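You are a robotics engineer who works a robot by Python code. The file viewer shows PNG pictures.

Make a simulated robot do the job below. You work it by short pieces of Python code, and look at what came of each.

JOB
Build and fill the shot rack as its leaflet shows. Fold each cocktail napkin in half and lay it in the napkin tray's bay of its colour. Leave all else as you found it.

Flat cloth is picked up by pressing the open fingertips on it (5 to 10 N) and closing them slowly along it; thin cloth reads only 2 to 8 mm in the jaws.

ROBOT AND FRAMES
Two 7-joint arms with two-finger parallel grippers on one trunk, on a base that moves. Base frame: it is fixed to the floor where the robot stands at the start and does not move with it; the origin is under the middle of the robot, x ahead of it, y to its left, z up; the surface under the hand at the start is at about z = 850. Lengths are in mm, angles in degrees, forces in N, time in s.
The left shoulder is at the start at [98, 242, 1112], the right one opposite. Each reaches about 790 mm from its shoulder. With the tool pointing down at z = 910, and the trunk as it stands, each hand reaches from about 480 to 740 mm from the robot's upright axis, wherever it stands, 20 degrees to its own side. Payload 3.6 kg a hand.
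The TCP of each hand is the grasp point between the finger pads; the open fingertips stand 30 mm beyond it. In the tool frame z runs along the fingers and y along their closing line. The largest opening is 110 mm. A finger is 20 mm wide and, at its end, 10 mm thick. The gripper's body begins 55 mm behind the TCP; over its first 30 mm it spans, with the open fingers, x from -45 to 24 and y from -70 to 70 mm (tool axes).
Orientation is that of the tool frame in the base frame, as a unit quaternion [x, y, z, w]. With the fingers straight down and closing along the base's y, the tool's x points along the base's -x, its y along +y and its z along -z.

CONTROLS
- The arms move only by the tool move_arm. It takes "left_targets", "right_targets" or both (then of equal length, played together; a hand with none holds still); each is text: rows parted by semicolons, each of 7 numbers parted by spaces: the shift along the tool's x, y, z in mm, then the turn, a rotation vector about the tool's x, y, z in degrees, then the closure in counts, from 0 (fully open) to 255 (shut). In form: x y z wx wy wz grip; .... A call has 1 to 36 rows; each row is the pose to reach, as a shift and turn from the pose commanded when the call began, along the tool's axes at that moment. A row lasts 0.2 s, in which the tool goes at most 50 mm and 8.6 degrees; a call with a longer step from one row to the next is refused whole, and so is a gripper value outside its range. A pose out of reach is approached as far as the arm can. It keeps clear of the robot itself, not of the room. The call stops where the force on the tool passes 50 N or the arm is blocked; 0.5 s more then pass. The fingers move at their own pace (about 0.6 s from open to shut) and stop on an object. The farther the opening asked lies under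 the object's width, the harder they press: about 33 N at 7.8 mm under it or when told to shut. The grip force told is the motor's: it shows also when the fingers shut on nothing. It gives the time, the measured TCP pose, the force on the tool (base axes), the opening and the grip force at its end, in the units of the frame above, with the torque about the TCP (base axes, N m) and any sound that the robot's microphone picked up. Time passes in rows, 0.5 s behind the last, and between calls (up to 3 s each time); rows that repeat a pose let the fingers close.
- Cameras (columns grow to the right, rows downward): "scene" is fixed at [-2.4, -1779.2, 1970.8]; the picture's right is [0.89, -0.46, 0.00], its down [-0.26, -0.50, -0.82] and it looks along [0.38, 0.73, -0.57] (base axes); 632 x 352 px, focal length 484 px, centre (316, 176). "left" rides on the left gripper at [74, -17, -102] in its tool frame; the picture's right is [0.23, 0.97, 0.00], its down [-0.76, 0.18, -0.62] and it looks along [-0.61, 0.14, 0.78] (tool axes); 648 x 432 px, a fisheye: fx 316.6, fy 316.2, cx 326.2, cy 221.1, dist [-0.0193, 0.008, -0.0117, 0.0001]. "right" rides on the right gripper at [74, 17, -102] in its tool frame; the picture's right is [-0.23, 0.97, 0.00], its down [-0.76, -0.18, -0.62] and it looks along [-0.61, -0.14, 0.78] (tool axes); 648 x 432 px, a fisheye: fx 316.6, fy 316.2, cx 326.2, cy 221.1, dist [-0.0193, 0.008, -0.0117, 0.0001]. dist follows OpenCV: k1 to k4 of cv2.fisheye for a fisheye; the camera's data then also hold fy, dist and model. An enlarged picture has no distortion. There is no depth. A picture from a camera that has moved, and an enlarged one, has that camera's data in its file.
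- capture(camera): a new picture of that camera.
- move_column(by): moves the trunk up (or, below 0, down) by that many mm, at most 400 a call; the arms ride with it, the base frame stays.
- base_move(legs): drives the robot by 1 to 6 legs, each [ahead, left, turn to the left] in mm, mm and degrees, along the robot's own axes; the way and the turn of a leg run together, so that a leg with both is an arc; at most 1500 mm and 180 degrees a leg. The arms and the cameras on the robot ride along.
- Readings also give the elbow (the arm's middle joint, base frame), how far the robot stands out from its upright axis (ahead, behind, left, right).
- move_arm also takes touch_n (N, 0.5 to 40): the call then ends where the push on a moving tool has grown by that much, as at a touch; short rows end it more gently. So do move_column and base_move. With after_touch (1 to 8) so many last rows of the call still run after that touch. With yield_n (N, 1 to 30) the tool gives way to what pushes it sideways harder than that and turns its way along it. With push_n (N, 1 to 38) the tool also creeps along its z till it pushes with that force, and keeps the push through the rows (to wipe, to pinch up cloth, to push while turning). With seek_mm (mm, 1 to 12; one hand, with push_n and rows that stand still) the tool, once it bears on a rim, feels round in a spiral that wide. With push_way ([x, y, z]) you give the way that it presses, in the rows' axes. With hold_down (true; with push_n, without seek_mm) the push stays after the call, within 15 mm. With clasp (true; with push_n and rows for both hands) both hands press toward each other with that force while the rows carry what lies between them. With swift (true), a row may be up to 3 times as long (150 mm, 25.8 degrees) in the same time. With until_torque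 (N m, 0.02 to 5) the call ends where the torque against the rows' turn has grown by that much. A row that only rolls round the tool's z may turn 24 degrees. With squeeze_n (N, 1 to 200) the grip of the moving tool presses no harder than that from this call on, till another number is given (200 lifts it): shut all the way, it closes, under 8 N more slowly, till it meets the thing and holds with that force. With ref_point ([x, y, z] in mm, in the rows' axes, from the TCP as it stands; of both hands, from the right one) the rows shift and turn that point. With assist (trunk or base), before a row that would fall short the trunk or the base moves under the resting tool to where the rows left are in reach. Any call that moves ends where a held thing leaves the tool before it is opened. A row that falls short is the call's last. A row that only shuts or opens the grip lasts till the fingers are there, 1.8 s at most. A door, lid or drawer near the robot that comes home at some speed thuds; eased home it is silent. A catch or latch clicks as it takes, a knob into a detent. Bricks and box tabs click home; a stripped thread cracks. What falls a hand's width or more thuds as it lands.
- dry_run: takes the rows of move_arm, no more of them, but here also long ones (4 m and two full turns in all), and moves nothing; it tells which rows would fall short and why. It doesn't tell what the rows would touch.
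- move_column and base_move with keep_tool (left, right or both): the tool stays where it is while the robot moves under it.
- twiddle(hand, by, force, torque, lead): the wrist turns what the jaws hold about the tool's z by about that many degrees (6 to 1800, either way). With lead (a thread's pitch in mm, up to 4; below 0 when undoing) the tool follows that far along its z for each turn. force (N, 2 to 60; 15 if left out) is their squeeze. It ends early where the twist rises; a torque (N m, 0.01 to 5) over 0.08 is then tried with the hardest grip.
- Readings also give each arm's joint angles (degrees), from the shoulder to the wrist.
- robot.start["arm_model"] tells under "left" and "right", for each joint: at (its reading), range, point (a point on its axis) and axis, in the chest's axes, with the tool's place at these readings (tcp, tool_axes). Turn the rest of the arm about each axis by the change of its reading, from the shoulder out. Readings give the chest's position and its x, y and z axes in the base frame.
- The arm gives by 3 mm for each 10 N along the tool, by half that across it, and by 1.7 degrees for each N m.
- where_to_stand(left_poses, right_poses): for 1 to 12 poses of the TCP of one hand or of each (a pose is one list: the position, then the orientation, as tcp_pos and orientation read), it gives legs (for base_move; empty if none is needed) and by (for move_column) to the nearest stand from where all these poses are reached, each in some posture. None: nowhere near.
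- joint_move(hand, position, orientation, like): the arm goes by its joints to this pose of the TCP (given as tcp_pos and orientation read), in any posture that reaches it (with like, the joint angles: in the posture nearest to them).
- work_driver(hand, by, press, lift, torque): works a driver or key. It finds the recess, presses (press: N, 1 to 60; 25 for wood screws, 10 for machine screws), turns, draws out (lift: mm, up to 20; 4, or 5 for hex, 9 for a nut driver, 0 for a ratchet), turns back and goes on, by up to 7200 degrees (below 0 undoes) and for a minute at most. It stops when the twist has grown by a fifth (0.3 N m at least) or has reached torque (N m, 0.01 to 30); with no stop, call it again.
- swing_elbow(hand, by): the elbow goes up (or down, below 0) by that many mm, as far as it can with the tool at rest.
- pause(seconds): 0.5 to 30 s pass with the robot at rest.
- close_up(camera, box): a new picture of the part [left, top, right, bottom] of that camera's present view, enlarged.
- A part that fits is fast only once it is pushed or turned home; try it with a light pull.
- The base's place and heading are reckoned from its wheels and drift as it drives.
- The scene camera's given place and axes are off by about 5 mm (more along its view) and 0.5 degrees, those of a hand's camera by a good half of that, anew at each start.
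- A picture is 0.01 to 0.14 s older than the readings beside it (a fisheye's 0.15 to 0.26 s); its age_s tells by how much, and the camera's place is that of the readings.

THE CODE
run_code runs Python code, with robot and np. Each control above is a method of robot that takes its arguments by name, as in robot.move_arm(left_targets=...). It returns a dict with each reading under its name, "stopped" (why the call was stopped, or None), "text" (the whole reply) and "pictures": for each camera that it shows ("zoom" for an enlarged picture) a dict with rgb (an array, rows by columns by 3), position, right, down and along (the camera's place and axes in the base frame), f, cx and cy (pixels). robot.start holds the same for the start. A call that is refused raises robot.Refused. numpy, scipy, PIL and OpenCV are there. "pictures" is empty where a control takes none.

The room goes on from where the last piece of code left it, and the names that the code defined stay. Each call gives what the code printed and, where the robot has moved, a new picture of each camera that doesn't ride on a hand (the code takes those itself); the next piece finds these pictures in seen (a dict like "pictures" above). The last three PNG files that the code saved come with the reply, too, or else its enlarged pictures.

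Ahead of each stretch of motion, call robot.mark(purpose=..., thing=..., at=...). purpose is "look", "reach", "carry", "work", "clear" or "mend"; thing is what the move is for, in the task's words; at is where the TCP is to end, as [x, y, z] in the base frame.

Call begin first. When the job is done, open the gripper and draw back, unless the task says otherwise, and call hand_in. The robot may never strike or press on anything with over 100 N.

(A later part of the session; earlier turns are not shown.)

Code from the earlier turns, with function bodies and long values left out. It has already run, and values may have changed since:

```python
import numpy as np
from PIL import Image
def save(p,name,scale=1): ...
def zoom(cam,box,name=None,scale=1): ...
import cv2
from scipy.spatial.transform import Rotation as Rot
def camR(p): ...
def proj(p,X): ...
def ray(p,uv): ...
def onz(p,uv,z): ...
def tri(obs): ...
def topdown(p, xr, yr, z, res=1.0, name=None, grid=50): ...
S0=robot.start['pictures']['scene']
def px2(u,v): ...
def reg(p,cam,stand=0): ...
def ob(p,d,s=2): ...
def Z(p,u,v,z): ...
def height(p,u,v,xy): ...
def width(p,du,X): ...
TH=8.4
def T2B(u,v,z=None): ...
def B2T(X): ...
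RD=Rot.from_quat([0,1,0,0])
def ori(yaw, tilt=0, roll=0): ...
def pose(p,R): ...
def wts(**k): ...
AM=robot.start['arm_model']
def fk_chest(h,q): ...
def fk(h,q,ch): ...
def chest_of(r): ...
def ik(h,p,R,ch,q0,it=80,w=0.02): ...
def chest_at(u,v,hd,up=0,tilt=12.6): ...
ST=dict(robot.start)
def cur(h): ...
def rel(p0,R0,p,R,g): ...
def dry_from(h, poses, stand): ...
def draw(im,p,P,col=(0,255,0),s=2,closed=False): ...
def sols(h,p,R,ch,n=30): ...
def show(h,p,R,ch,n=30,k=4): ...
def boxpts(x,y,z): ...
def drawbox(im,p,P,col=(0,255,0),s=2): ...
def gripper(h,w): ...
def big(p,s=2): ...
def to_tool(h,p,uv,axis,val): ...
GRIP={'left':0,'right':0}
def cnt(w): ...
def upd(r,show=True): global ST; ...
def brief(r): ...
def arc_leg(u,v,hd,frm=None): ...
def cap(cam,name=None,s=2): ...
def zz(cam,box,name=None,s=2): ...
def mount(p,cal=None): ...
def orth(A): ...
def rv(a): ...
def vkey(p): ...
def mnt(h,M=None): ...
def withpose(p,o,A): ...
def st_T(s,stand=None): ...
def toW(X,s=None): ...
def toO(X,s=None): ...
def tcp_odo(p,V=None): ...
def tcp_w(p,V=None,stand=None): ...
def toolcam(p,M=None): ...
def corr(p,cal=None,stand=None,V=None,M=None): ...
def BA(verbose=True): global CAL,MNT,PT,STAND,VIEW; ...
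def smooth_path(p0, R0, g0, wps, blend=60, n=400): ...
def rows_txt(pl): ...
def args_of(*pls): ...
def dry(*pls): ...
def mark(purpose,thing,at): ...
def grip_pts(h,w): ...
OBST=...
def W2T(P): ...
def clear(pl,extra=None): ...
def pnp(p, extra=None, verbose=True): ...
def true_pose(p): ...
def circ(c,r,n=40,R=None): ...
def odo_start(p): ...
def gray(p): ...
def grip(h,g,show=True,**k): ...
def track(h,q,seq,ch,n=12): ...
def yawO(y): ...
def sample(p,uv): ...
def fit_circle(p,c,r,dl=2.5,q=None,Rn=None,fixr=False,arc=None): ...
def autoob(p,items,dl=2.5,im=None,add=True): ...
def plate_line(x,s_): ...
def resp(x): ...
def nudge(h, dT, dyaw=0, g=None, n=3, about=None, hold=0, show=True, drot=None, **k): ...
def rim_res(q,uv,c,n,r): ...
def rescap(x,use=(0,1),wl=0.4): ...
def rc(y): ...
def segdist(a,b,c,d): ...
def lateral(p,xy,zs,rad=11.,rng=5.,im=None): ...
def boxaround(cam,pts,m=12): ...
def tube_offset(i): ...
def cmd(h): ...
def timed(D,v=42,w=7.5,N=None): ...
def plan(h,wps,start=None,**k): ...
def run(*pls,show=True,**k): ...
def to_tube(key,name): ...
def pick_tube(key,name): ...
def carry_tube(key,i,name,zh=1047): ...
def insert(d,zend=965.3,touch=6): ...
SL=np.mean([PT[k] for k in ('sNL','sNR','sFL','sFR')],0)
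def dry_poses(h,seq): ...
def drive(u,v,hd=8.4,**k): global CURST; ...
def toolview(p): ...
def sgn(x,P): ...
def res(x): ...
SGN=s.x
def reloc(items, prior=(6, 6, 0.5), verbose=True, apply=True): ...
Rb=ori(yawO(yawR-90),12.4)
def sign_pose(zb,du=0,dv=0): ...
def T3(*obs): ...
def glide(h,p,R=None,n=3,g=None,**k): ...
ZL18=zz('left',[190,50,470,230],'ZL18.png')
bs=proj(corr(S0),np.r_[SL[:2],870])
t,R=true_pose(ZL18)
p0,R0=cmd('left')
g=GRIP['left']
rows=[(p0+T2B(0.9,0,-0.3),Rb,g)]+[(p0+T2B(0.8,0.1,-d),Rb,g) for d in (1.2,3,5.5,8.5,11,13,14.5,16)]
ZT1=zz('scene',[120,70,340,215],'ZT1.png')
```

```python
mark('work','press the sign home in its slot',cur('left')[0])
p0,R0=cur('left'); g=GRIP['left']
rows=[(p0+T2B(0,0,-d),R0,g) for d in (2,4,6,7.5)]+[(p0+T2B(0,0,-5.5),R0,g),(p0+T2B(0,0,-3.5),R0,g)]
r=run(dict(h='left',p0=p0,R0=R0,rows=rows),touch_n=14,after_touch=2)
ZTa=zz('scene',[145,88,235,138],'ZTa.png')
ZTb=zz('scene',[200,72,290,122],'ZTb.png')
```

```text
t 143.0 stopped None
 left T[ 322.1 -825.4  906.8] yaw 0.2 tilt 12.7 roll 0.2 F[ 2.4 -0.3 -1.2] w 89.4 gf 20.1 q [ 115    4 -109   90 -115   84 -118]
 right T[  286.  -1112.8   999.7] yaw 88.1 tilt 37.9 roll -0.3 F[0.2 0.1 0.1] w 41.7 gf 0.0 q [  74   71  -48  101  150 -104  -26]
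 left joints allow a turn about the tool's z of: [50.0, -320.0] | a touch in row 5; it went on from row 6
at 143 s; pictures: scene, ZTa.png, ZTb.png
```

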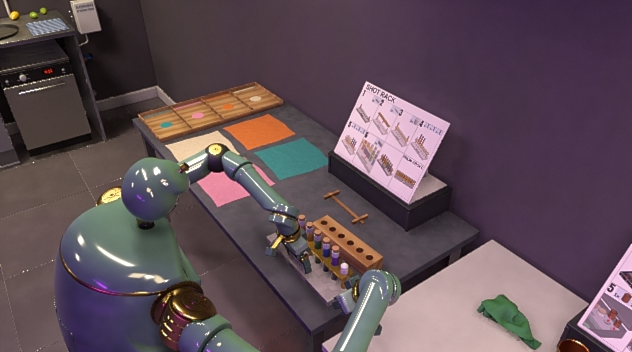

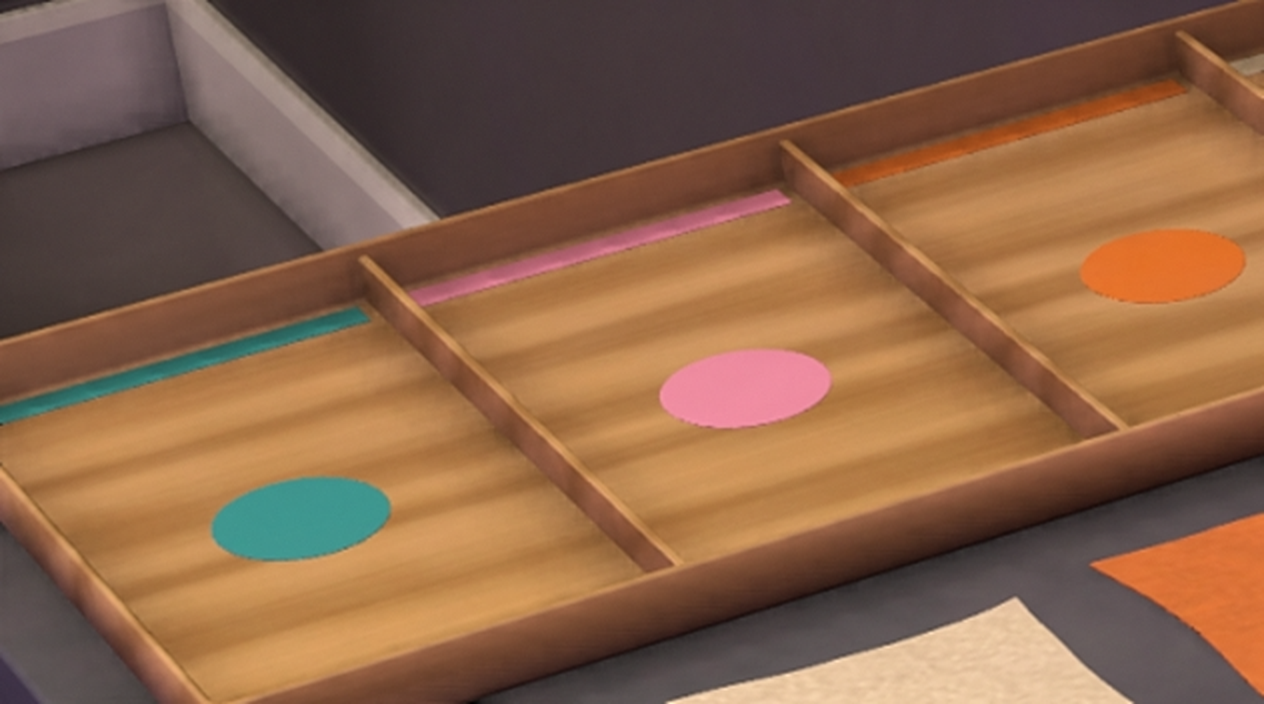

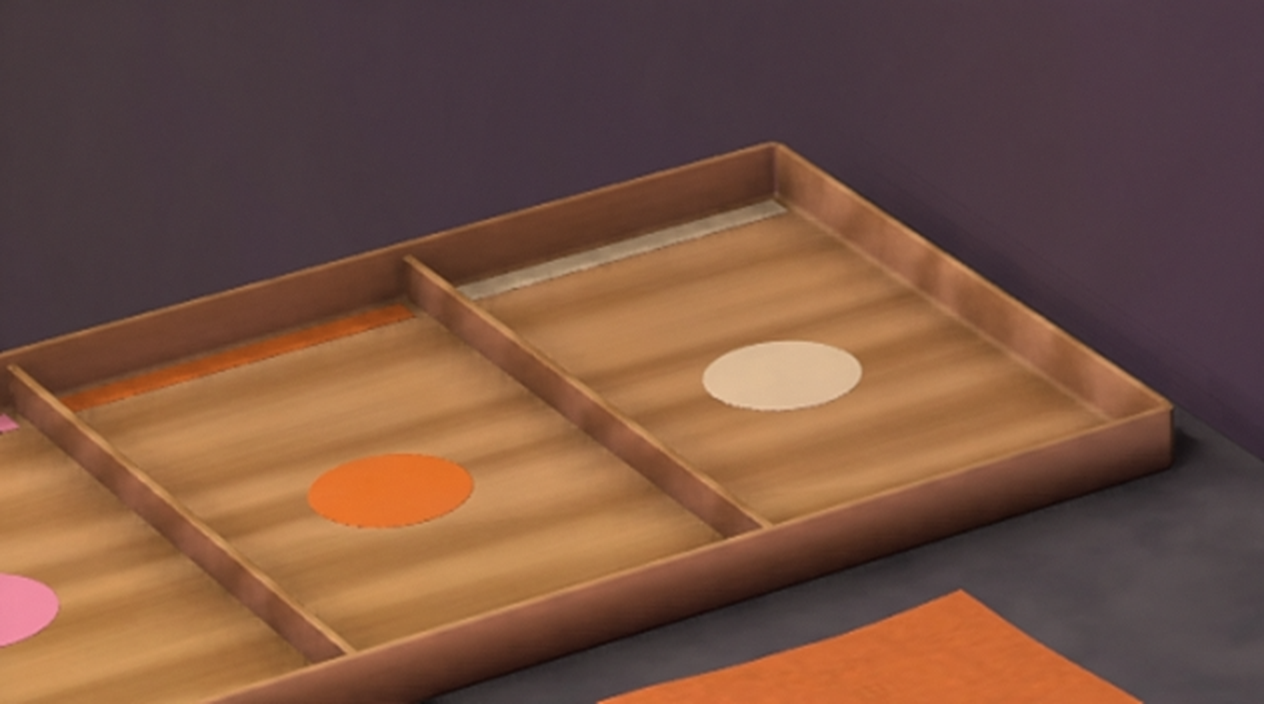

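```python
ZTc=zz('scene',[125,105,195,145],'ZTc.png')
zt=848.
P=Z(ZTb,1170,467,zt); print('far right bottom',W2T(P),height(ZTb,1171,406,P))
P2=Z(ZT1,296,351,zt); print('near right bottom',W2T(P2),height(ZT1,295,333,P2))
for zf in (851,853):
  print(zf,[(n,W2T(Z(p,*uv,zf))[:2].round(0)) for n,p,uv in (('teal',ZTa,(301,518)),('pink',ZTa,(745,388)),('or',ZTa,(1162,266)),('or',ZTb,(390,490)),('cream',ZTb,(782,375)),('innerFL',ZTb,(777,195)))])
for zr in (872,875):
  print(zr,[(n,W2T(Z(p,*uv,zr))[:2].round(0)) for n,p,uv in (('FL',ZTb,(777,142)),('FR',ZTb,(1171,406)),('NL',ZT1,(188,215)),('NR',ZT1,(295,334)))])
for zd in (866,869):
  print(zd,[(n,W2T(Z(p,*uv,zd))[:2].round(0)) for n,p,uv in (('d1L',ZTa,(364,256)),('d1R',ZTa,(680,562)),('d2L',ZTa,(784,141)),('d2R',ZTa,(1125,427)),('d3L',ZTb,(409,256)),('d3R',ZTb,(770,524)))])
td=topdown(corr(ZT1),(150,1000),(-400,700),849,1.0,'td.png',100)
```

```text
far right bottom [905.6 192.6 848. ] (np.float64(872.6450842100483), np.float64(1.480798908000772))
near right bottom [252.3 202.3 848. ] (np.float64(866.9501545709259), np.float64(2.5793322878186786))
851 [('teal', array([333., 341.])), ('pink', array([497., 340.])), ('or', array([661., 340.])), ('or', array([661., 340.])), ('cream', array([825., 340.])), ('innerFL', array([905., 485.]))]
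853 [('teal', array([332., 337.])), ('pink', array([496., 337.])), ('or', array([659., 336.])), ('or', array([660., 336.])), ('cream', array([823., 336.])), ('innerFL', array([903., 481.]))]
872 [('FL', array([908., 487.])), ('FR', array([908., 193.])), ('NL', array([251., 488.])), ('NR', array([252., 191.]))]
875 [('FL', array([905., 481.])), ('FR', array([904., 188.])), ('NL', array([249., 481.])), ('NR', array([250., 185.]))]
866 [('d1L', array([417., 490.])), ('d1R', array([417., 208.])), ('d2L', array([581., 489.])), ('d2R', array([581., 207.])), ('d3L', array([746., 489.])), ('d3R', array([747., 207.]))]
869 [('d1L', array([416., 484.])), ('d1R', array([415., 202.])), ('d2L', array([579., 483.])), ('d2R', array([579., 202.])), ('d3L', array([744., 483.])), ('d3R', array([744., 202.]))]
at 143 s; pictures: ZTc.png, td.png
```

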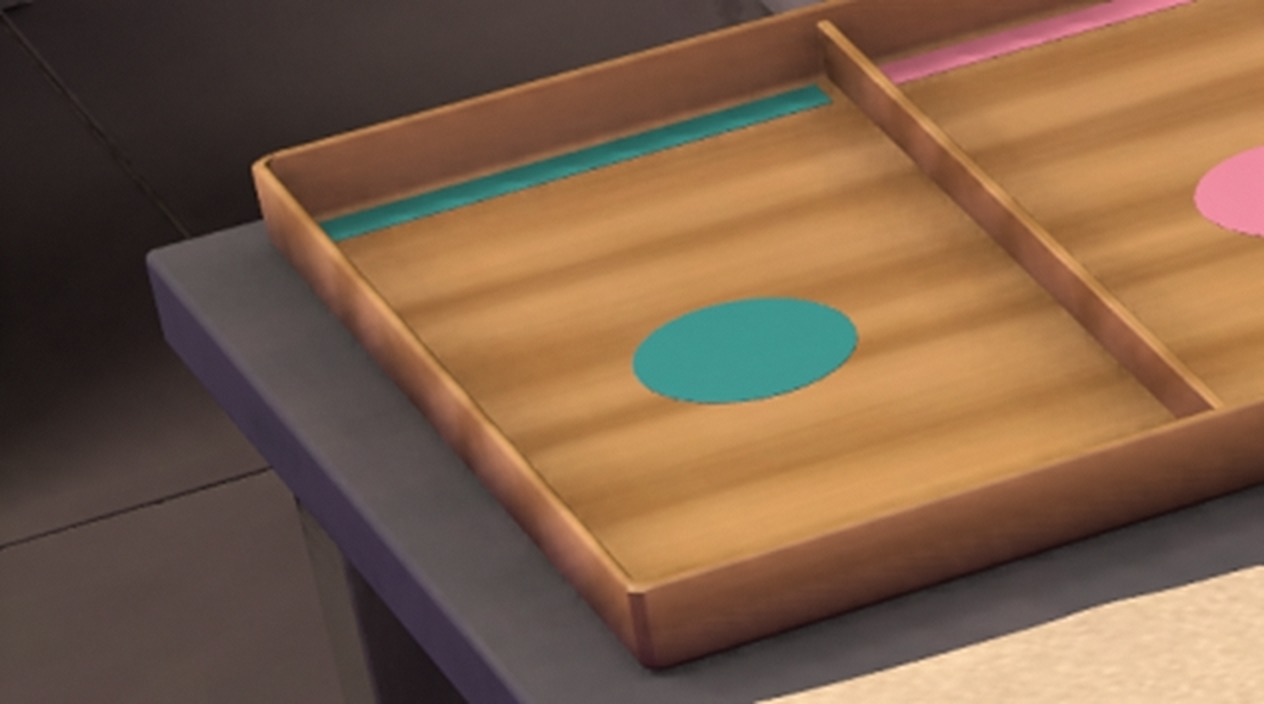

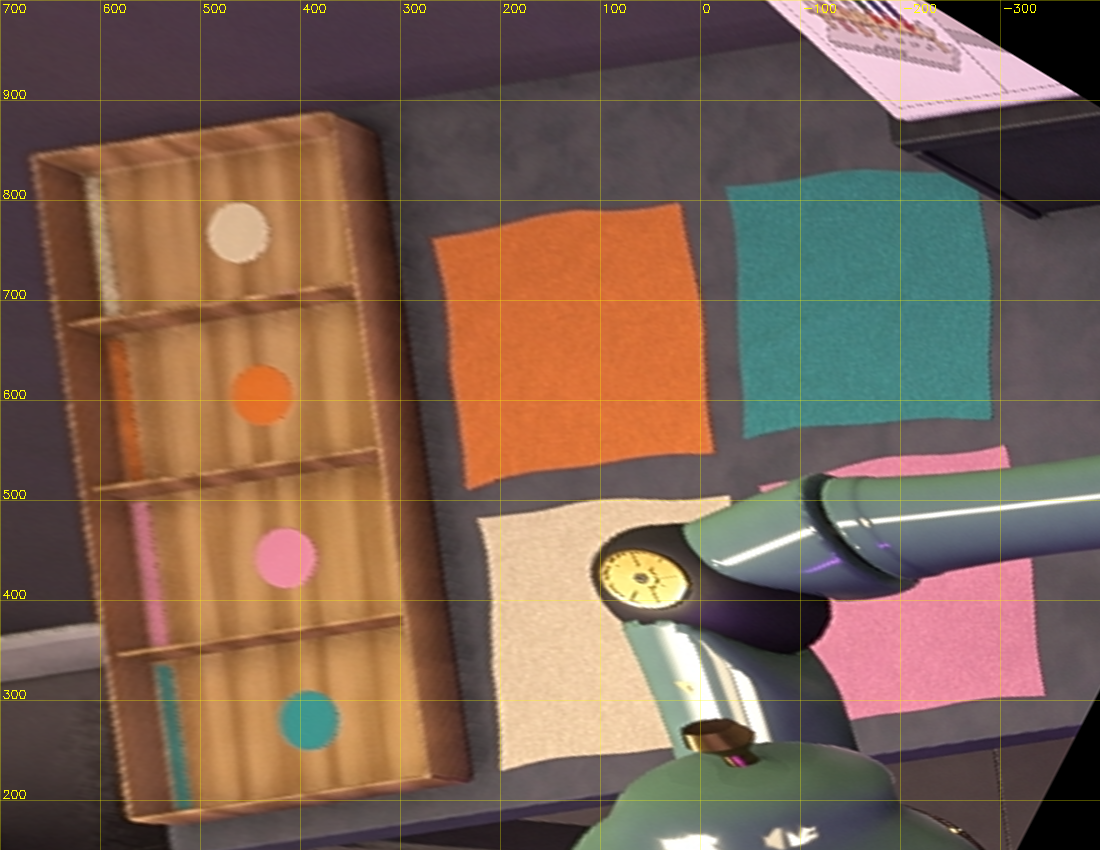

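```python
print(np.array(AM['left']['range']).T); print(np.array(AM['right']['range']).T)
def hand(yaw=0,lean=0):
    # fingers closing along u (turned by yaw), tips leaning away from the robot by lean
    return Rot.from_euler('z',TH+yaw,degrees=True)*Rot.from_euler('y',-lean,degrees=True)*Rot.from_euler('z',90,degrees=True)*RD
print(B2T(hand(0,35).apply([0,0,1])),B2T(hand(0,35).apply([1,0,0])))
def tipp(u,v,z,R): return T2B(u,v,z)-30*R.apply([0,0,1])
ch=chest_at(0,0,8.4)
for h,sv in (('left',98),('right',-98)):
    for nm,u,z,ln in (('pinch near',550,848,0),('pinch far',662,848,0),('lift',600,990,20),('lay0',700,950,35),('lay1',610,865,36),('cream0',865,950,62),('cream1',785,865,37)):
        R=hand(0,ln); print(h,nm); show(h,tipp(u,sv,z,R),R,ch,n=24,k=3)
```

```text
[[ -66.  -23. -147.    2. -164. -164. -172.]
 [ 170.  147.  147.  144.  164.  164.  172.]]
[[ -66.  -23. -147.    2. -164. -164. -172.]
 [ 170.  147.  147.  144.  164.  164.  172.]]
[ 0.6 -0.  -0.8] [-0. -1. -0.]
left pinch near
    [ 103.   24.  -99.   88. -119.   97.  -56.] elbow T [ 399.  341. 1112.]
    [ 109.   22. -108.   88. -109.   89.  -53.] elbow T [ 400.  335. 1139.]
    [  81.   21.  -67.   88. -157.  129.  -76.] elbow T [ 386.  330. 1013.]
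left pinch far
    [ 105.    5. -110.   43.  135.  -94.  154.] elbow T [ 415.  241. 1117.]
    [ 112.    1. -131.   43.  153.  -84.  146.] elbow T [ 413.  225. 1144.]
    [  85.    2.  -52.   43.   94. -124.  165.] elbow T [ 405.  228. 1036.]
left lift
    [ 120.   26.  -99.   93. -122.   97.  -51.] elbow T [ 383.  351. 1197.]
    [ 113.   26.  -88.   93. -133.  107.  -57.] elbow T [ 390.  352. 1164.]
    [ 107.   26.  -81.   93. -141.  114.  -61.] elbow T [ 394.  350. 1141.]
left lay0
    [ 113.   21. -102.   81. -134.   79.  -45.] elbow T [ 400.  327. 1159.]
    [ 123.   17. -119.   81. -119.   66.  -37.] elbow T [ 393.  311. 1206.]
    [  68.   -4.  -23.   81.   49. -126.  158.] elbow T [372. 211. 956.]
left lay1
    [  48.    4.  -31.  105.  137.  128. -104.] elbow T [303. 250. 872.]
    [  44.   -3.  -24.  105.  129.  128. -113.] elbow T [286. 211. 861.]
    [ 127.   16. -134.  105. -135.   58.   -1.] elbow T [ 389.  308. 1220.]
left cream0
    [ 89.   1. -64.  35.  33. -49. 151.] elbow T [ 409.  221. 1052.]
    [ 83.  -4. -38.  35.  17. -51. 140.] elbow T [ 402.  203. 1031.]
    [ 95.   3. -85.  35.  46. -46. 159.] elbow T [ 413.  227. 1074.]
left cream1
    [ 103.    7. -109.   47. -121.   58.  -53.] elbow T [ 415.  251. 1103.]
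    [ 79.   1. -44.  47.  46. -82. 146.] elbow T [ 396.  227. 1005.]
    [ 78.   0. -43.  47.  44. -83. 145.] elbow T [ 395.  225. 1003.]
right pinch near
    [  89.   23.  -78.   88.  117. -118.   12.] elbow T [ 392. -340. 1047.]
    [ 101.   24.  -96.   88.  120. -100.    5.] elbow T [ 398. -342. 1102.]
    [  78.   20.  -62.   88.  116. -136.   19.] elbow T [ 382. -322.  997.]
right pinch far
    [  96.    6.  -85.   43. -131.  107.   92.] elbow T [ 414. -246. 1081.]
    [ 107.    4. -117.   43.  -94.   91.   98.] elbow T [ 415. -237. 1126.]
    [ 108.    4. -119.   43.  142.  -90.  -29.] elbow T [ 415. -235. 1129.]
right lift
    [ 111.   26.  -86.   93.  114. -109.   12.] elbow T [ 392. -352. 1156.]
    [ 115.   26.  -92.   93. -129.  103.  125.] elbow T [ 388. -352. 1176.]
    [ 148.   11. -139.   93.  -75.   57.  134.] elbow T [ 336. -281. 1317.]
right lay0
    [110.  22. -97.  81.  89. -82.  -1.] elbow T [ 401. -330. 1145.]
    [  79.   12.  -48.   81.   69. -116.   -8.] elbow T [ 393. -285. 1004.]
    [ 122.   18. -117.   81.   96.  -67.   -1.] elbow T [ 394. -313. 1202.]
right lay1
    [ 92.  30. -90. 105.  73. -95.  19.] elbow T [ 383. -370. 1061.]
    [ 112.   26. -115.  105.   76.  -76.   25.] elbow T [ 393. -352. 1150.]
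    [  50.    7.  -34.  105.   52. -128.   -8.] elbow T [ 309. -264.  879.]
right cream0
    [ 90.   1. -67.  35.  35. -49. -28.] elbow T [ 409. -222. 1055.]
    [ 89.   1. -62.  35.  32. -50. -30.] elbow T [ 408. -219. 1050.]
    [ 87.  -0. -57.  35.  29. -50. -32.] elbow T [ 407. -217. 1045.]
right cream1
    [ 96.   8. -91.  47.  78. -66. -23.] elbow T [ 412. -256. 1074.]
    [ 72. -14.  -5.  47.  13. -84. -52.] elbow T [ 377. -166.  983.]
    [ 113.   -0. -140.   47.  115.  -42.  -26.] elbow T [ 413. -221. 1146.]
at 143 s; pictures: none, as the robot has not moved
```

```python
def seqfor(h,kind):
    sv=98 if h=='left' else -98
    L={'near':[(550,1000,0),(550,848,0),(560,990,15),(700,955,35),(610,865,36),(580,940,30)],
       'far':[(640,1000,0),(662,848,0),(680,990,20),(720,955,35),(625,865,36),(600,940,30)],
       'cream':[(550,1000,0),(550,848,0),(640,990,30),(865,960,62),(825,910,52),(785,865,37),(750,930,37)]}[kind]
    return [(tipp(u,sv,z,hand(0,ln)),hand(0,ln)) for u,z,ln in L]
for h in ('left','right'):
    for kind in ('near','far','cream'):
        print('==',h,kind); dry_from(h,seqfor(h,kind),(0,0,8.4))
```

```text
== left near
every row is in reach
== left far
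every row is in reach
== left cream
every row is in reach
== right near
right hand would fall short: row 3, 5, 6 (row 3: the arm would meet the other arm; short by 40.0 mm and 4.0 degrees; the last pose is in reach with the trunk moved by -100.0 mm; with assist the robot looks for a place from which the rows are in reach)
== right far
right hand would fall short: row 5, 6 (row 5: the arm would meet the other arm; short by 55.0 mm and 0.0 degrees; another posture of the arm reaches the last pose; with assist the robot looks for a place from which the rows are in reach)
== right cream
every row is in reach
at 143 s; pictures: scene
```

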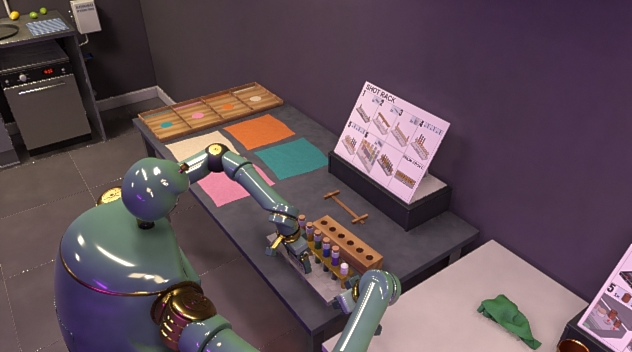

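```python
def dry2_from(seqs,stand):
    x,y,hd=ST['robot x, y, heading']; Q=Rot.from_euler('z',hd-stand[2],degrees=True); o=T2B(stand[0],stand[1],0); a={}
    for h,poses in seqs.items():
        p0,R0=cur(h); a[h+'_targets']='; '.join(rel(p0,R0,Q.apply(np.array(p,float)-o)+[x,y,0],Q*R,0) for p,R in poses)
    r=robot.dry_run(**a); print(r['text']); return r
for kind in ('near','far','cream'):
    print('==',kind); dry2_from({h:seqfor(h,kind) for h in ('left','right')},(0,0,8.4))
    for h in ('left','right'):
        q0={'left':[109,22,-108,88,-109,89,-53],'right':[101,24,-96,88,120,-100,5]}[h]
        for q,e,m,el in track(h,q0,seqfor(h,kind),ch): print('  ',h,q.round(0),e,m,el.round(0))
```

```text
== near
every row is in reach
   left [ 126.   22. -105.   85. -101.  105.  -64.] 0.0 39 [ 380.  332. 1225.]
   left [ 110.   22. -108.   88. -109.   89.  -53.] 0.0 39 [ 400.  335. 1139.]
   left [ 126.   26. -104.   99. -112.   94.  -48.] 0.0 39 [ 372.  356. 1222.]
   left [ 116.   20. -107.   81. -129.   75.  -43.] 0.0 35 [ 397.  324. 1176.]
   left [ 111.   26. -113.  105. -148.   78.  -19.] 0.0 16 [ 392.  355. 1144.]
   left [ 121.   28. -108.  109. -133.   85.  -29.] 0.0 17 [ 378.  365. 1194.]
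   right [ 119.   23.  -94.   85.  143. -114.    9.] 0.0 21 [ 389. -337. 1195.]
   right [ 101.   24.  -96.   88.  120. -100.    5.] 0.0 23 [ 398. -342. 1102.]
   right [ 117.   28.  -93.   99.  123. -106.   14.] 0.0 41 [ 382. -361. 1185.]
   right [105.  22. -90.  81.  87. -88.  -1.] 0.0 44 [ 402. -331. 1127.]
   right [ 98.  29. -97. 105.  74. -90.  21.] 0.0 39 [ 387. -368. 1086.]
   right [109.  30. -94. 109.  95. -99.  21.] 0.0 35 [ 384. -374. 1141.]
== far
every row is in reach
   left [ 122.    8. -110.   51. -100.  110.  -86.] 0.0 31 [ 400.  259. 1207.]
   left [ 105.    5. -110.   43. -102.   94.  -83.] 0.0 28 [ 415.  242. 1116.]
   left [ 121.   16. -107.   68. -111.   88.  -64.] 0.0 30 [ 396.  299. 1203.]
   left [ 116.   18. -108.   74. -125.   73.  -46.] 0.0 39 [ 401.  310. 1175.]
   left [ 112.   25. -115.  102. -146.   75.  -20.] 0.0 18 [ 394.  348. 1148.]
   left [ 121.   27. -110.  104. -130.   81.  -31.] 0.0 20 [ 380.  358. 1197.]
   right [ 115.   10.  -92.   51.  141. -121.   -7.] 0.0 23 [ 407. -265. 1177.]
   right [  99.    6.  -93.   43.  122. -103.  -21.] 0.0 25 [ 414. -246. 1092.]
   right [113.  17. -92.  68. 114. -99.  -8.] 0.0 31 [ 404. -304. 1168.]
   right [108.  19. -94.  75.  89. -83.  -6.] 0.0 40 [ 405. -317. 1138.]
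   right [ 102.   28. -102.  102.   75.  -85.   19.] 0.0 42 [ 391. -361. 1103.]
   right [112.  29. -98. 104.  95. -92.  17.] 0.0 40 [ 386. -367. 1155.]
== cream
every row is in reach
   left [ 126.   22. -105.   85. -101.  105.  -64.] 0.0 39 [ 380.  332. 1225.]
   left [ 110.   22. -108.   88. -109.   89.  -53.] 0.0 39 [ 400.  335. 1139.]
   left [ 123.   24. -106.   93. -124.   84.  -43.] 0.0 39 [ 381.  345. 1209.]
   left [ 102.    3. -103.   36. -144.   42.  -37.] 0.0 19 [ 415.  228. 1100.]
   left [ 101.    8. -105.   48. -140.   51.  -40.] 0.0 20 [ 415.  256. 1099.]
   left [ 101.    7. -104.   47. -127.   61.  -55.] 0.0 25 [ 414.  254. 1094.]
   left [ 110.   15. -105.   66. -129.   69.  -49.] 0.0 31 [ 409.  295. 1144.]
   right [ 119.   23.  -94.   85.  143. -114.    9.] 0.0 21 [ 389. -337. 1195.]
   right [ 101.   24.  -96.   88.  120. -100.    5.] 0.0 23 [ 398. -342. 1102.]
   right [112.  26. -91.  93. 101. -98.   8.] 0.0 46 [ 391. -351. 1161.]
   right [ 98.   3. -92.  36.  51. -45. -19.] 0.0 26 [ 414. -229. 1088.]
   right [ 96.   8. -91.  48.  59. -56. -17.] 0.0 27 [ 413. -258. 1076.]
   right [ 94.   8. -88.  47.  76. -68. -24.] 0.0 31 [ 412. -256. 1069.]
   right [100.  16. -87.  66.  80. -80. -12.] 0.0 32 [ 410. -299. 1102.]
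at 143 s; pictures: scene
```

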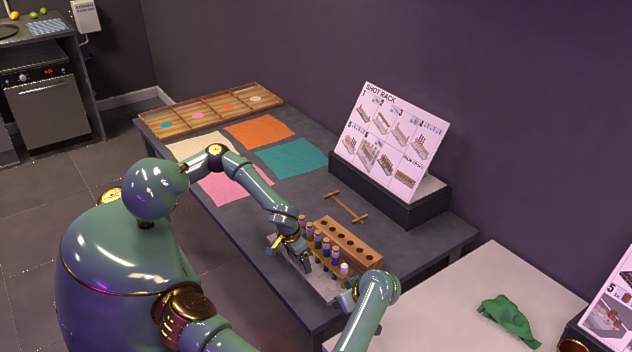

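```python
W0=58; G0=cnt(W0)
OBST['sign']=((316,333),(-874,-783),(848,895.5))
x,y,hd=ST['robot x, y, heading']; bT=B2T([x,y,0]); print(bT,hd)
pL,RL=cur('left'); pR,RR=cur('right'); pLd=pL+[0,0,-2.4]
Rh=hand(0,8)
HL=tipp(bT[0]+570,bT[1]+98,1028,Rh); HR=tipp(bT[0]+570,bT[1]-98,1028,Rh)
g_=GRIP['left']; GRIP['left']=cnt(104)
plL=plan('left',[(pLd+T2B(-7,0,60),RL,cnt(104)),(pLd+T2B(-8,25,135),ori(TH+22,12),cnt(95)),(HL,Rh,G0)],start=(pLd,RL),blend=40)
GRIP['left']=g_
plR=plan('right',[(pR+T2B(10,30,48),ori(TH+88,30)),(HR,Rh,G0)],start=(pR,RR),blend=40)
plR['rows']=timed(plR['D'],42,7.5,len(plL['rows']))
clear(plL); clear(plR)
plL['p0'],plL['R0']=pL,RL
plL['rows']=[(pLd,RL,g_),(pLd,RL,g_),(pLd,RL,cnt(104))]+plL['rows']; plR['rows']=[(pR,RR,GRIP['right'])]*3+plR['rows']
print(len(plL['rows']),len(plR['rows'])); dry(plL,plR)
# nearest approach of the two grippers
print([int(np.linalg.norm((a[1].apply(grip_pts('left',100))+a[0])[::3,None]-(b_[1].apply(grip_pts('right',58))+b_[0])[None,::3],axis=2).min()) for a,b_ in zip(plL['rows'],plR['rows'])])
```

```text
[-193.2 -797.3    0. ] 8.3
room {'table': 24, 'box': 323, 'leaflet': 325, 'tubes': 22, 'postL': 85, 'postR': 88, 'white': 204, 'capL': 69, 'capR': 86, 'plate': 27, 'block': 116, 'sign': 6}
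room {'table': 134, 'box': 323, 'leaflet': 325, 'tubes': 34, 'postL': 221, 'postR': 80, 'white': 120, 'capL': 214, 'capR': 64, 'plate': 94, 'block': 141, 'sign': 128}
19 19
dry (19 rows): every row is in reach
[215, 215, 215, 208, 198, 194, 187, 178, 158, 138, 120, 103, 90, 80, 71, 64, 56, 54, 53]
at 143 s; pictures: scene
```

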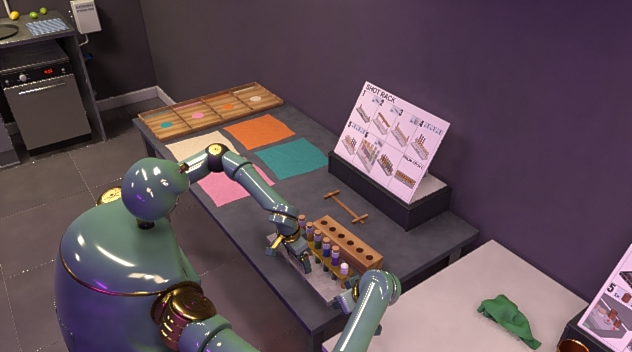

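```python
mark('clear','let go of the sign and raise both hands over the rack',HL)
r=run(plL,plR)
ZS23=zz('scene',[255,195,385,320],'ZS23.png')
R20=cap('right','R20.png'); L20=cap('left','L20.png')
```

```text
t 147.7 stopped None
 left T[ 372.5 -699.  1057.2] yaw 89.7 tilt -0.3 roll -7.5 F[-0.3  0.2  0. ] w 58.4 gf 0.0 q [ 127   22 -102   84 -106  104  -63]
 right T[ 371.3 -895.5 1058.6] yaw 90.1 tilt 0.2 roll -7.7 F[-0.1  0.3  0.8] w 58.5 gf 0.1 q [ 110   22  -76   85  135 -129   18]
 left joints allow a turn about the tool's z of: [110.0, -260.0] | right joints allow a turn about the tool's z of: [200.0, -210.0]
at 148 s; pictures: scene, ZS23.png, R20.png, L20.png
```

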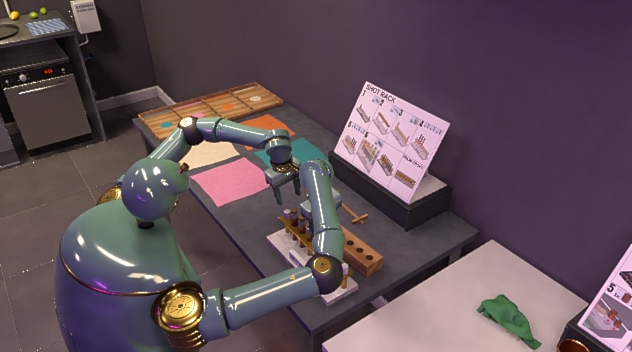

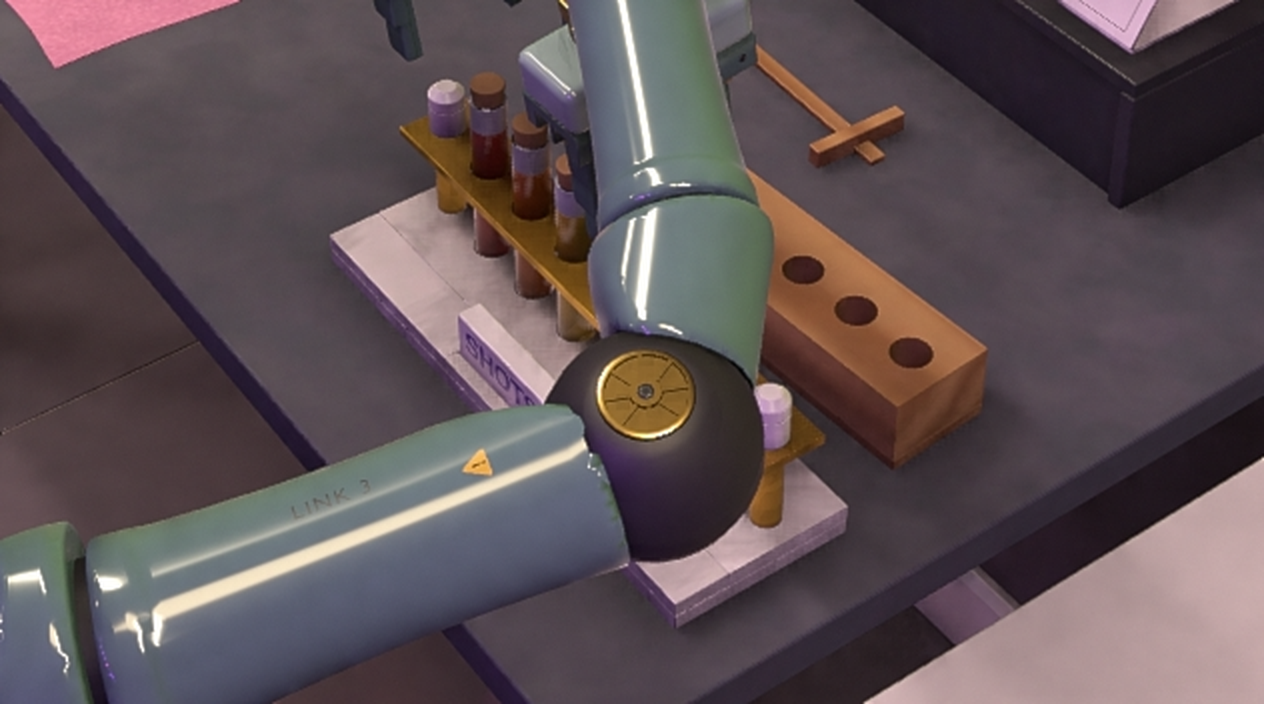

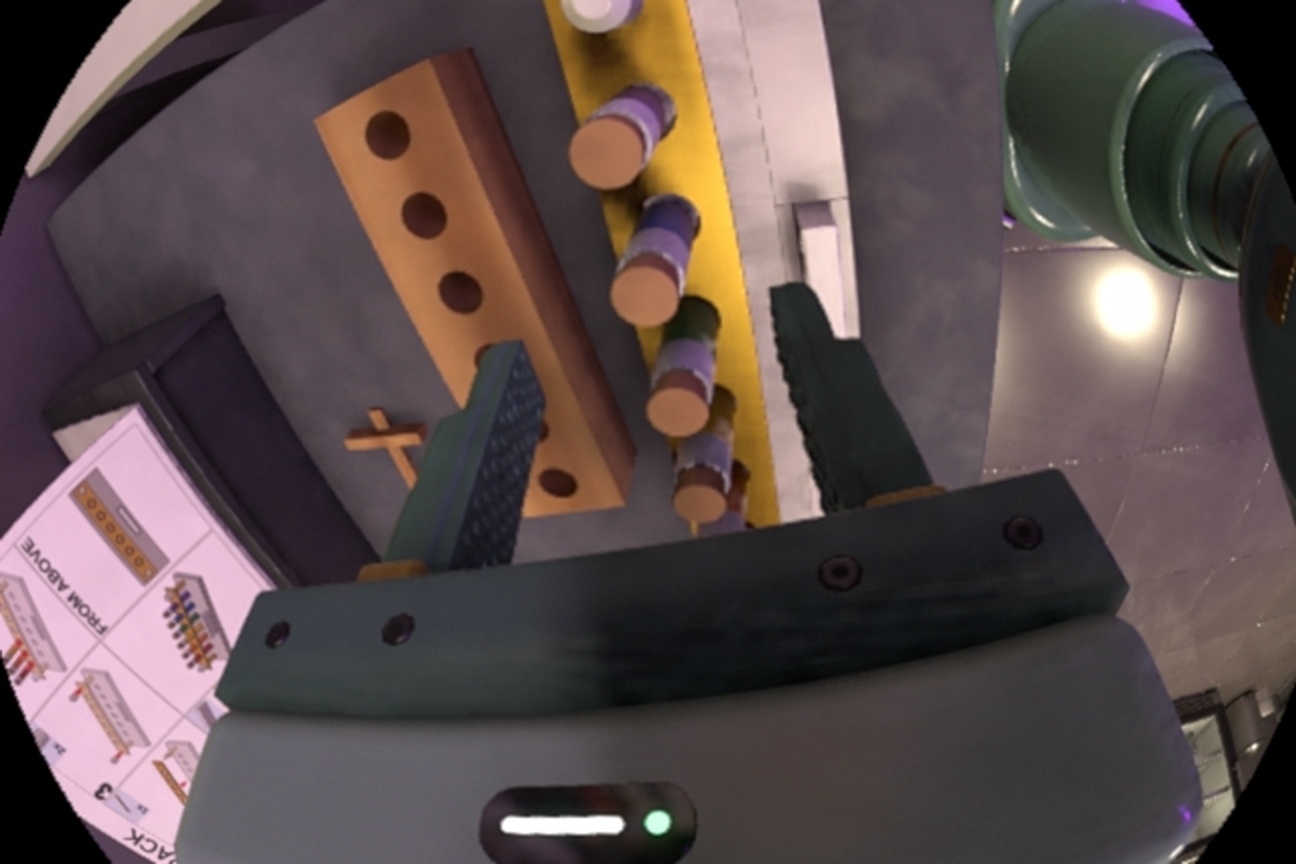

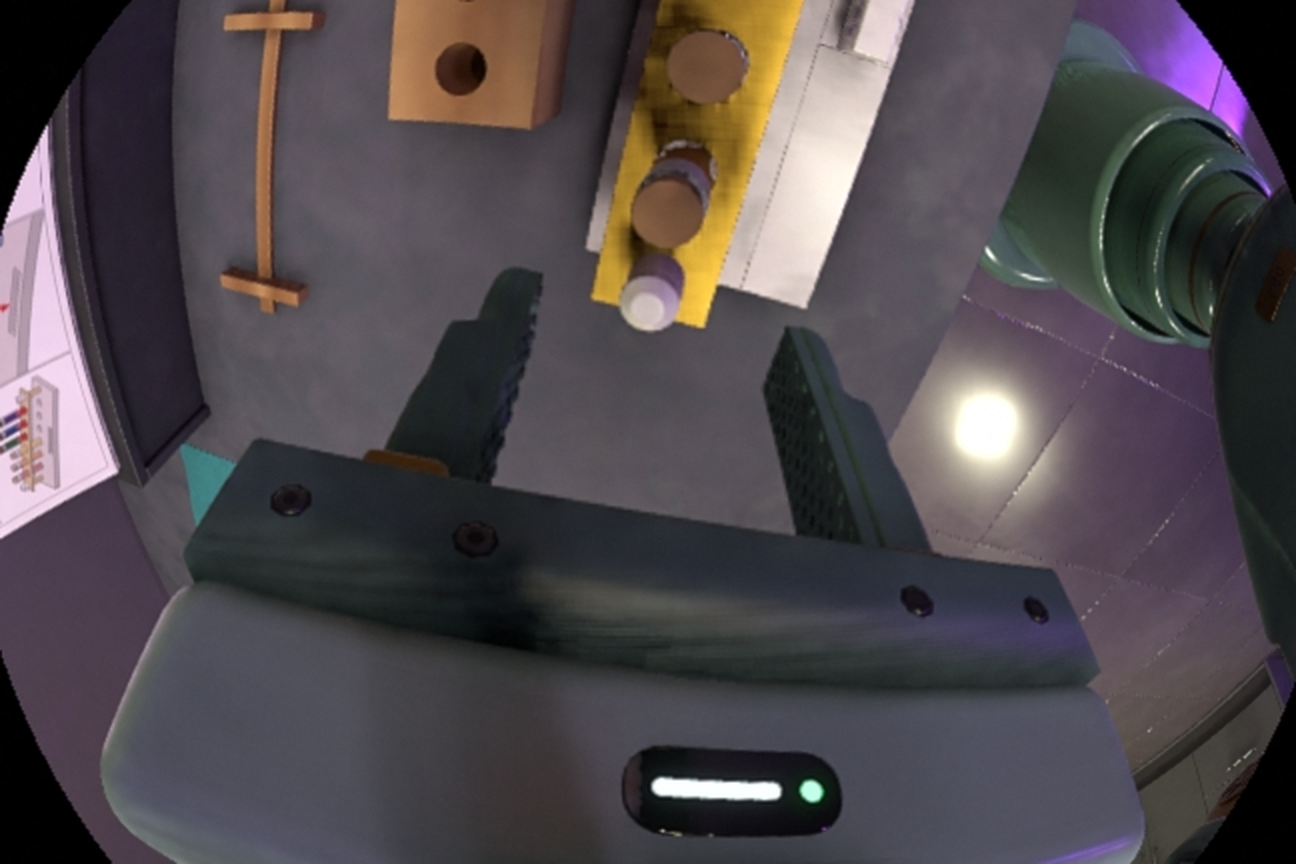

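```python
def tdT(p,ur,vr,z,res=1.0):
    q=corr(p); U=np.arange(ur[1],ur[0],-res); V=np.arange(vr[1],vr[0],-res); UU,VV=np.meshgrid(U,V,indexing='ij')
    P=UU[...,None]*T2B(1,0,0)+VV[...,None]*T2B(0,1,0)+np.array([0,0,z]); uv=proj(q,P).astype(np.float32)
    im=cv2.remap(np.asarray(p['rgb']).astype(np.uint8),uv[...,0],uv[...,1],cv2.INTER_CUBIC)
    im[((P-q['position'])@np.asarray(q['along']))<0]=0
    return im
def gridT(im,ur,vr,res=1.0,step=50):
    im=im.copy(); ov=im.copy()
    for u in range(int(np.ceil(ur[0]/step))*step,int(ur[1])+1,step): r_=int(round((ur[1]-u)/res)); cv2.line(ov,(0,r_),(im.shape[1],r_),(255,255,0),1); cv2.putText(im,str(u),(2,r_-2),0,0.4,(255,255,0),1); cv2.putText(ov,str(u),(2,r_-2),0,0.4,(255,255,0),1)
    for v in range(int(np.ceil(vr[0]/step))*step,int(vr[1])+1,step): c=int(round((vr[1]-v)/res)); cv2.line(ov,(c,0),(c,im.shape[0]),(255,255,0),1); cv2.putText(im,str(v),(c+2,12),0,0.4,(255,255,0),1); cv2.putText(ov,str(v),(c+2,12),0,0.4,(255,255,0),1)
    return cv2.addWeighted(ov,.3,im,.7,0)
def outline(p,c,half=165,z=849.5,res=0.5,thr=None):
    ur=(c[0]-half,c[0]+half); vr=(c[1]-half,c[1]+half); im=tdT(p,ur,vr,z,res)
    lab=cv2.cvtColor(cv2.GaussianBlur(im,(0,0),1.5),cv2.COLOR_RGB2LAB).astype(float); n=im.shape[0]//2
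    ref=np.median(lab[n-80:n+80,n-80:n+80].reshape(-1,3),0); d=np.linalg.norm((lab-ref)*[0.35,1,1],axis=2)
    bg=np.median(d[[3,-4]]) if thr is None else 2*thr
    m=(d<bg/2).astype(np.uint8); k,l=cv2.connectedComponents(m); m=(l==np.bincount(l[n-80:n+80,n-80:n+80].ravel())[1:].argmax()+1).astype(np.uint8)
    cn=max(cv2.findContours(m,cv2.RETR_EXTERNAL,cv2.CHAIN_APPROX_NONE)[0],key=len)[:,0]
    im=gridT(im,ur,vr,res); cv2.polylines(im,[cn],True,(0,255,0),1)
    return np.c_[ur[1]-cn[:,1]*res,vr[1]-cn[:,0]*res],im
def napinfo(C):
    c=(C.max(0)+C.min(0))/2; K={n:C[((C-c)@np.array(d)).argmax()] for n,d in (('NL',(-1,1)),('NR',(-1,-1)),('FL',(1,1)),('FR',(1,-1)))}
    print({k:v.round(1) for k,v in K.items()}); vc=np.mean([k[1] for k in K.values()])
    for dv in (112,98,50,0,-50,-98,-112):
        s=C[abs(C[:,1]-vc-dv)<1]; a,b=s[:,0].min(),s[:,0].max(); print('  v %.0f near %.1f far %.1f mid %.1f len %.1f'%(vc+dv,a,b,(a+b)/2,b-a))
    s=C[abs(C[:,0]-c[0])<1]; print('  at mid: v from %.1f to %.1f, centre %.1f'%(s[:,1].min(),s[:,1].max(),(s[:,1].min()+s[:,1].max())/2)); return K
ZN1=zz('scene',[180,150,285,212],'ZN1.png')
Cp,im1=outline(ZN1,(376,-260),thr=22); napinfo(Cp)
Co,im2=outline(ZT1,(664,30),thr=30); napinfo(Co)
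Ct,im3=outline(ZT1,(660,-250),thr=13); napinfo(Ct)
Image.fromarray(np.hstack([im1,im2,im3])).save('naps.png')
```

```text
{'NL': array([ 248. , -136.5]), 'NR': array([ 252. , -386.5]), 'FL': array([ 499. , -136.5]), 'FR': array([ 477.5, -385.5])}
  v -149 near 249.5 far 500.0 mid 374.8 len 250.5
  v -163 near 252.0 far 500.5 mid 376.2 len 248.5
  v -211 near 256.5 far 504.5 mid 380.5 len 248.0
  v -261 near 255.5 far 509.5 mid 382.5 len 254.0
  v -311 near 257.0 far 499.5 mid 378.2 len 242.5
  v -359 near 254.5 far 478.0 mid 366.2 len 223.5
  v -373 near 252.5 far 483.5 mid 368.0 len 231.0
  at mid: v from -392.0 to -139.0, centre -265.5
{'NL': array([542. , 154.5]), 'NR': array([540.5, -93.5]), 'FL': array([790. , 151.5]), 'FR': array([788. , -96.5])}
  v 141 near 541.0 far 791.5 mid 666.2 len 250.5
  v 127 near 543.5 far 791.5 mid 667.5 len 248.0
  v 79 near 547.0 far 795.0 mid 671.0 len 248.0
  v 29 near 545.0 far 799.0 mid 672.0 len 254.0
  v -21 near 546.0 far 794.0 mid 670.0 len 248.0
  v -69 near 542.0 far 790.5 mid 666.2 len 248.5
  v -83 near 540.0 far 791.0 mid 665.5 len 251.0
  at mid: v from -102.5 to 153.5, centre 25.5
{'NL': array([ 551.5, -126. ]), 'NR': array([ 532.5, -372. ]), 'FL': array([ 799., -147.]), 'FR': array([ 760., -391.])}
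  v -147 near 550.5 far 799.0 mid 674.8 len 248.5
  v -161 near 551.5 far 799.0 mid 675.2 len 247.5
  v -209 near 550.0 far 797.0 mid 673.5 len 247.0
  v -259 near 545.0 far 799.0 mid 672.0 len 254.0
  v -309 near 542.0 far 792.0 mid 667.0 len 250.0
  v -357 near 534.0 far 782.5 mid 658.2 len 248.5
  v -371 near 532.5 far 775.5 mid 654.0 len 243.0
  at mid: v from -392.0 to -137.5, centre -264.8
at 148 s; pictures: ZN1.png, naps.png
```

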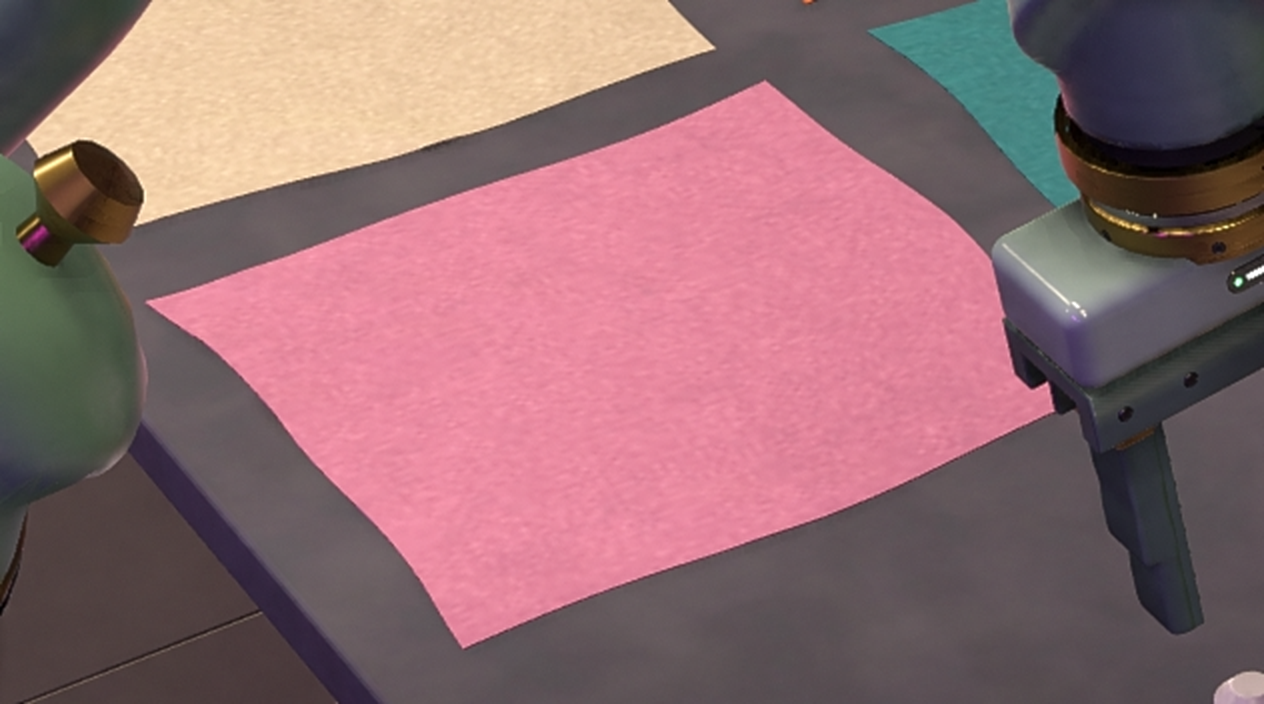

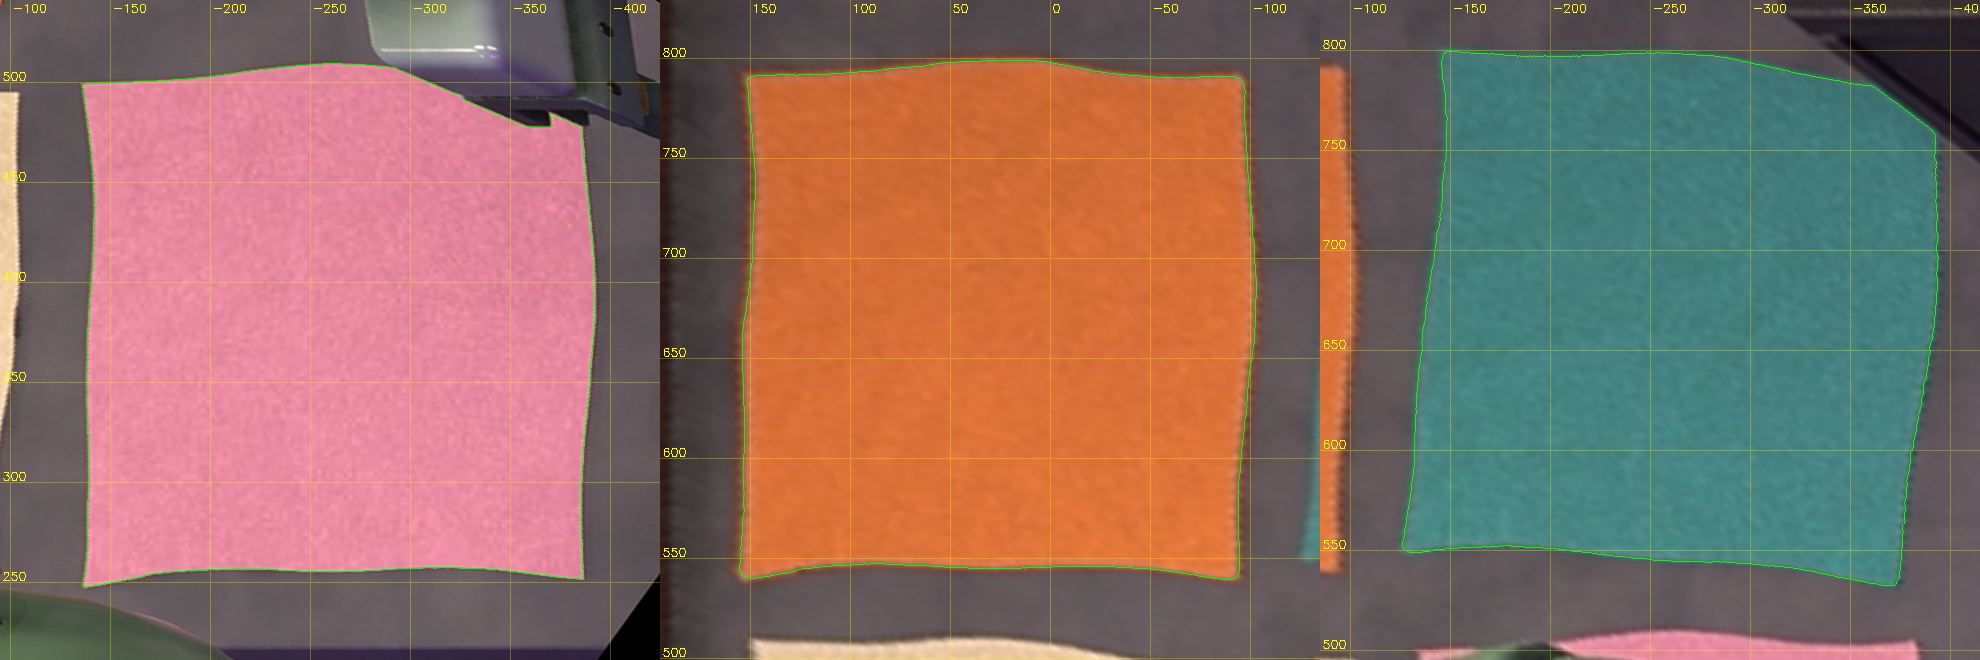

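```python
NAP={'pink':dict(c=np.array([376.4,-262.]),yaw=0.7)}
mark('reach','pink napkin',toO(T2B(376,-262,878)))
r=drive(-195,-262)
R21=cap('right','R21.png'); L21=cap('left','L21.png')
ZS24=zz('scene',[255,195,385,320],'ZS24.png')
```

```text
t 150.8 stopped None
 left T[ 373.7 -161.7 1057.8] yaw 90.1 tilt -0.3 roll -7.5 F[-1.  -0.3 -1.4] w 58.4 gf 0.1 q [ 127   22 -102   84 -106  104  -63]
 right T[ 373.5 -358.4 1059.4] yaw 90.6 tilt -0.1 roll -7.9 F[-0.6  0.3 -0.3] w 58.5 gf 0.0 q [ 110   22  -76   85  135 -129   18]
leg [  1.9 537.4   0.2] now [-197.9 -265.4    0. ] 8.700408762984948
at 151 s; pictures: scene, R21.png, L21.png, ZS24.png
```

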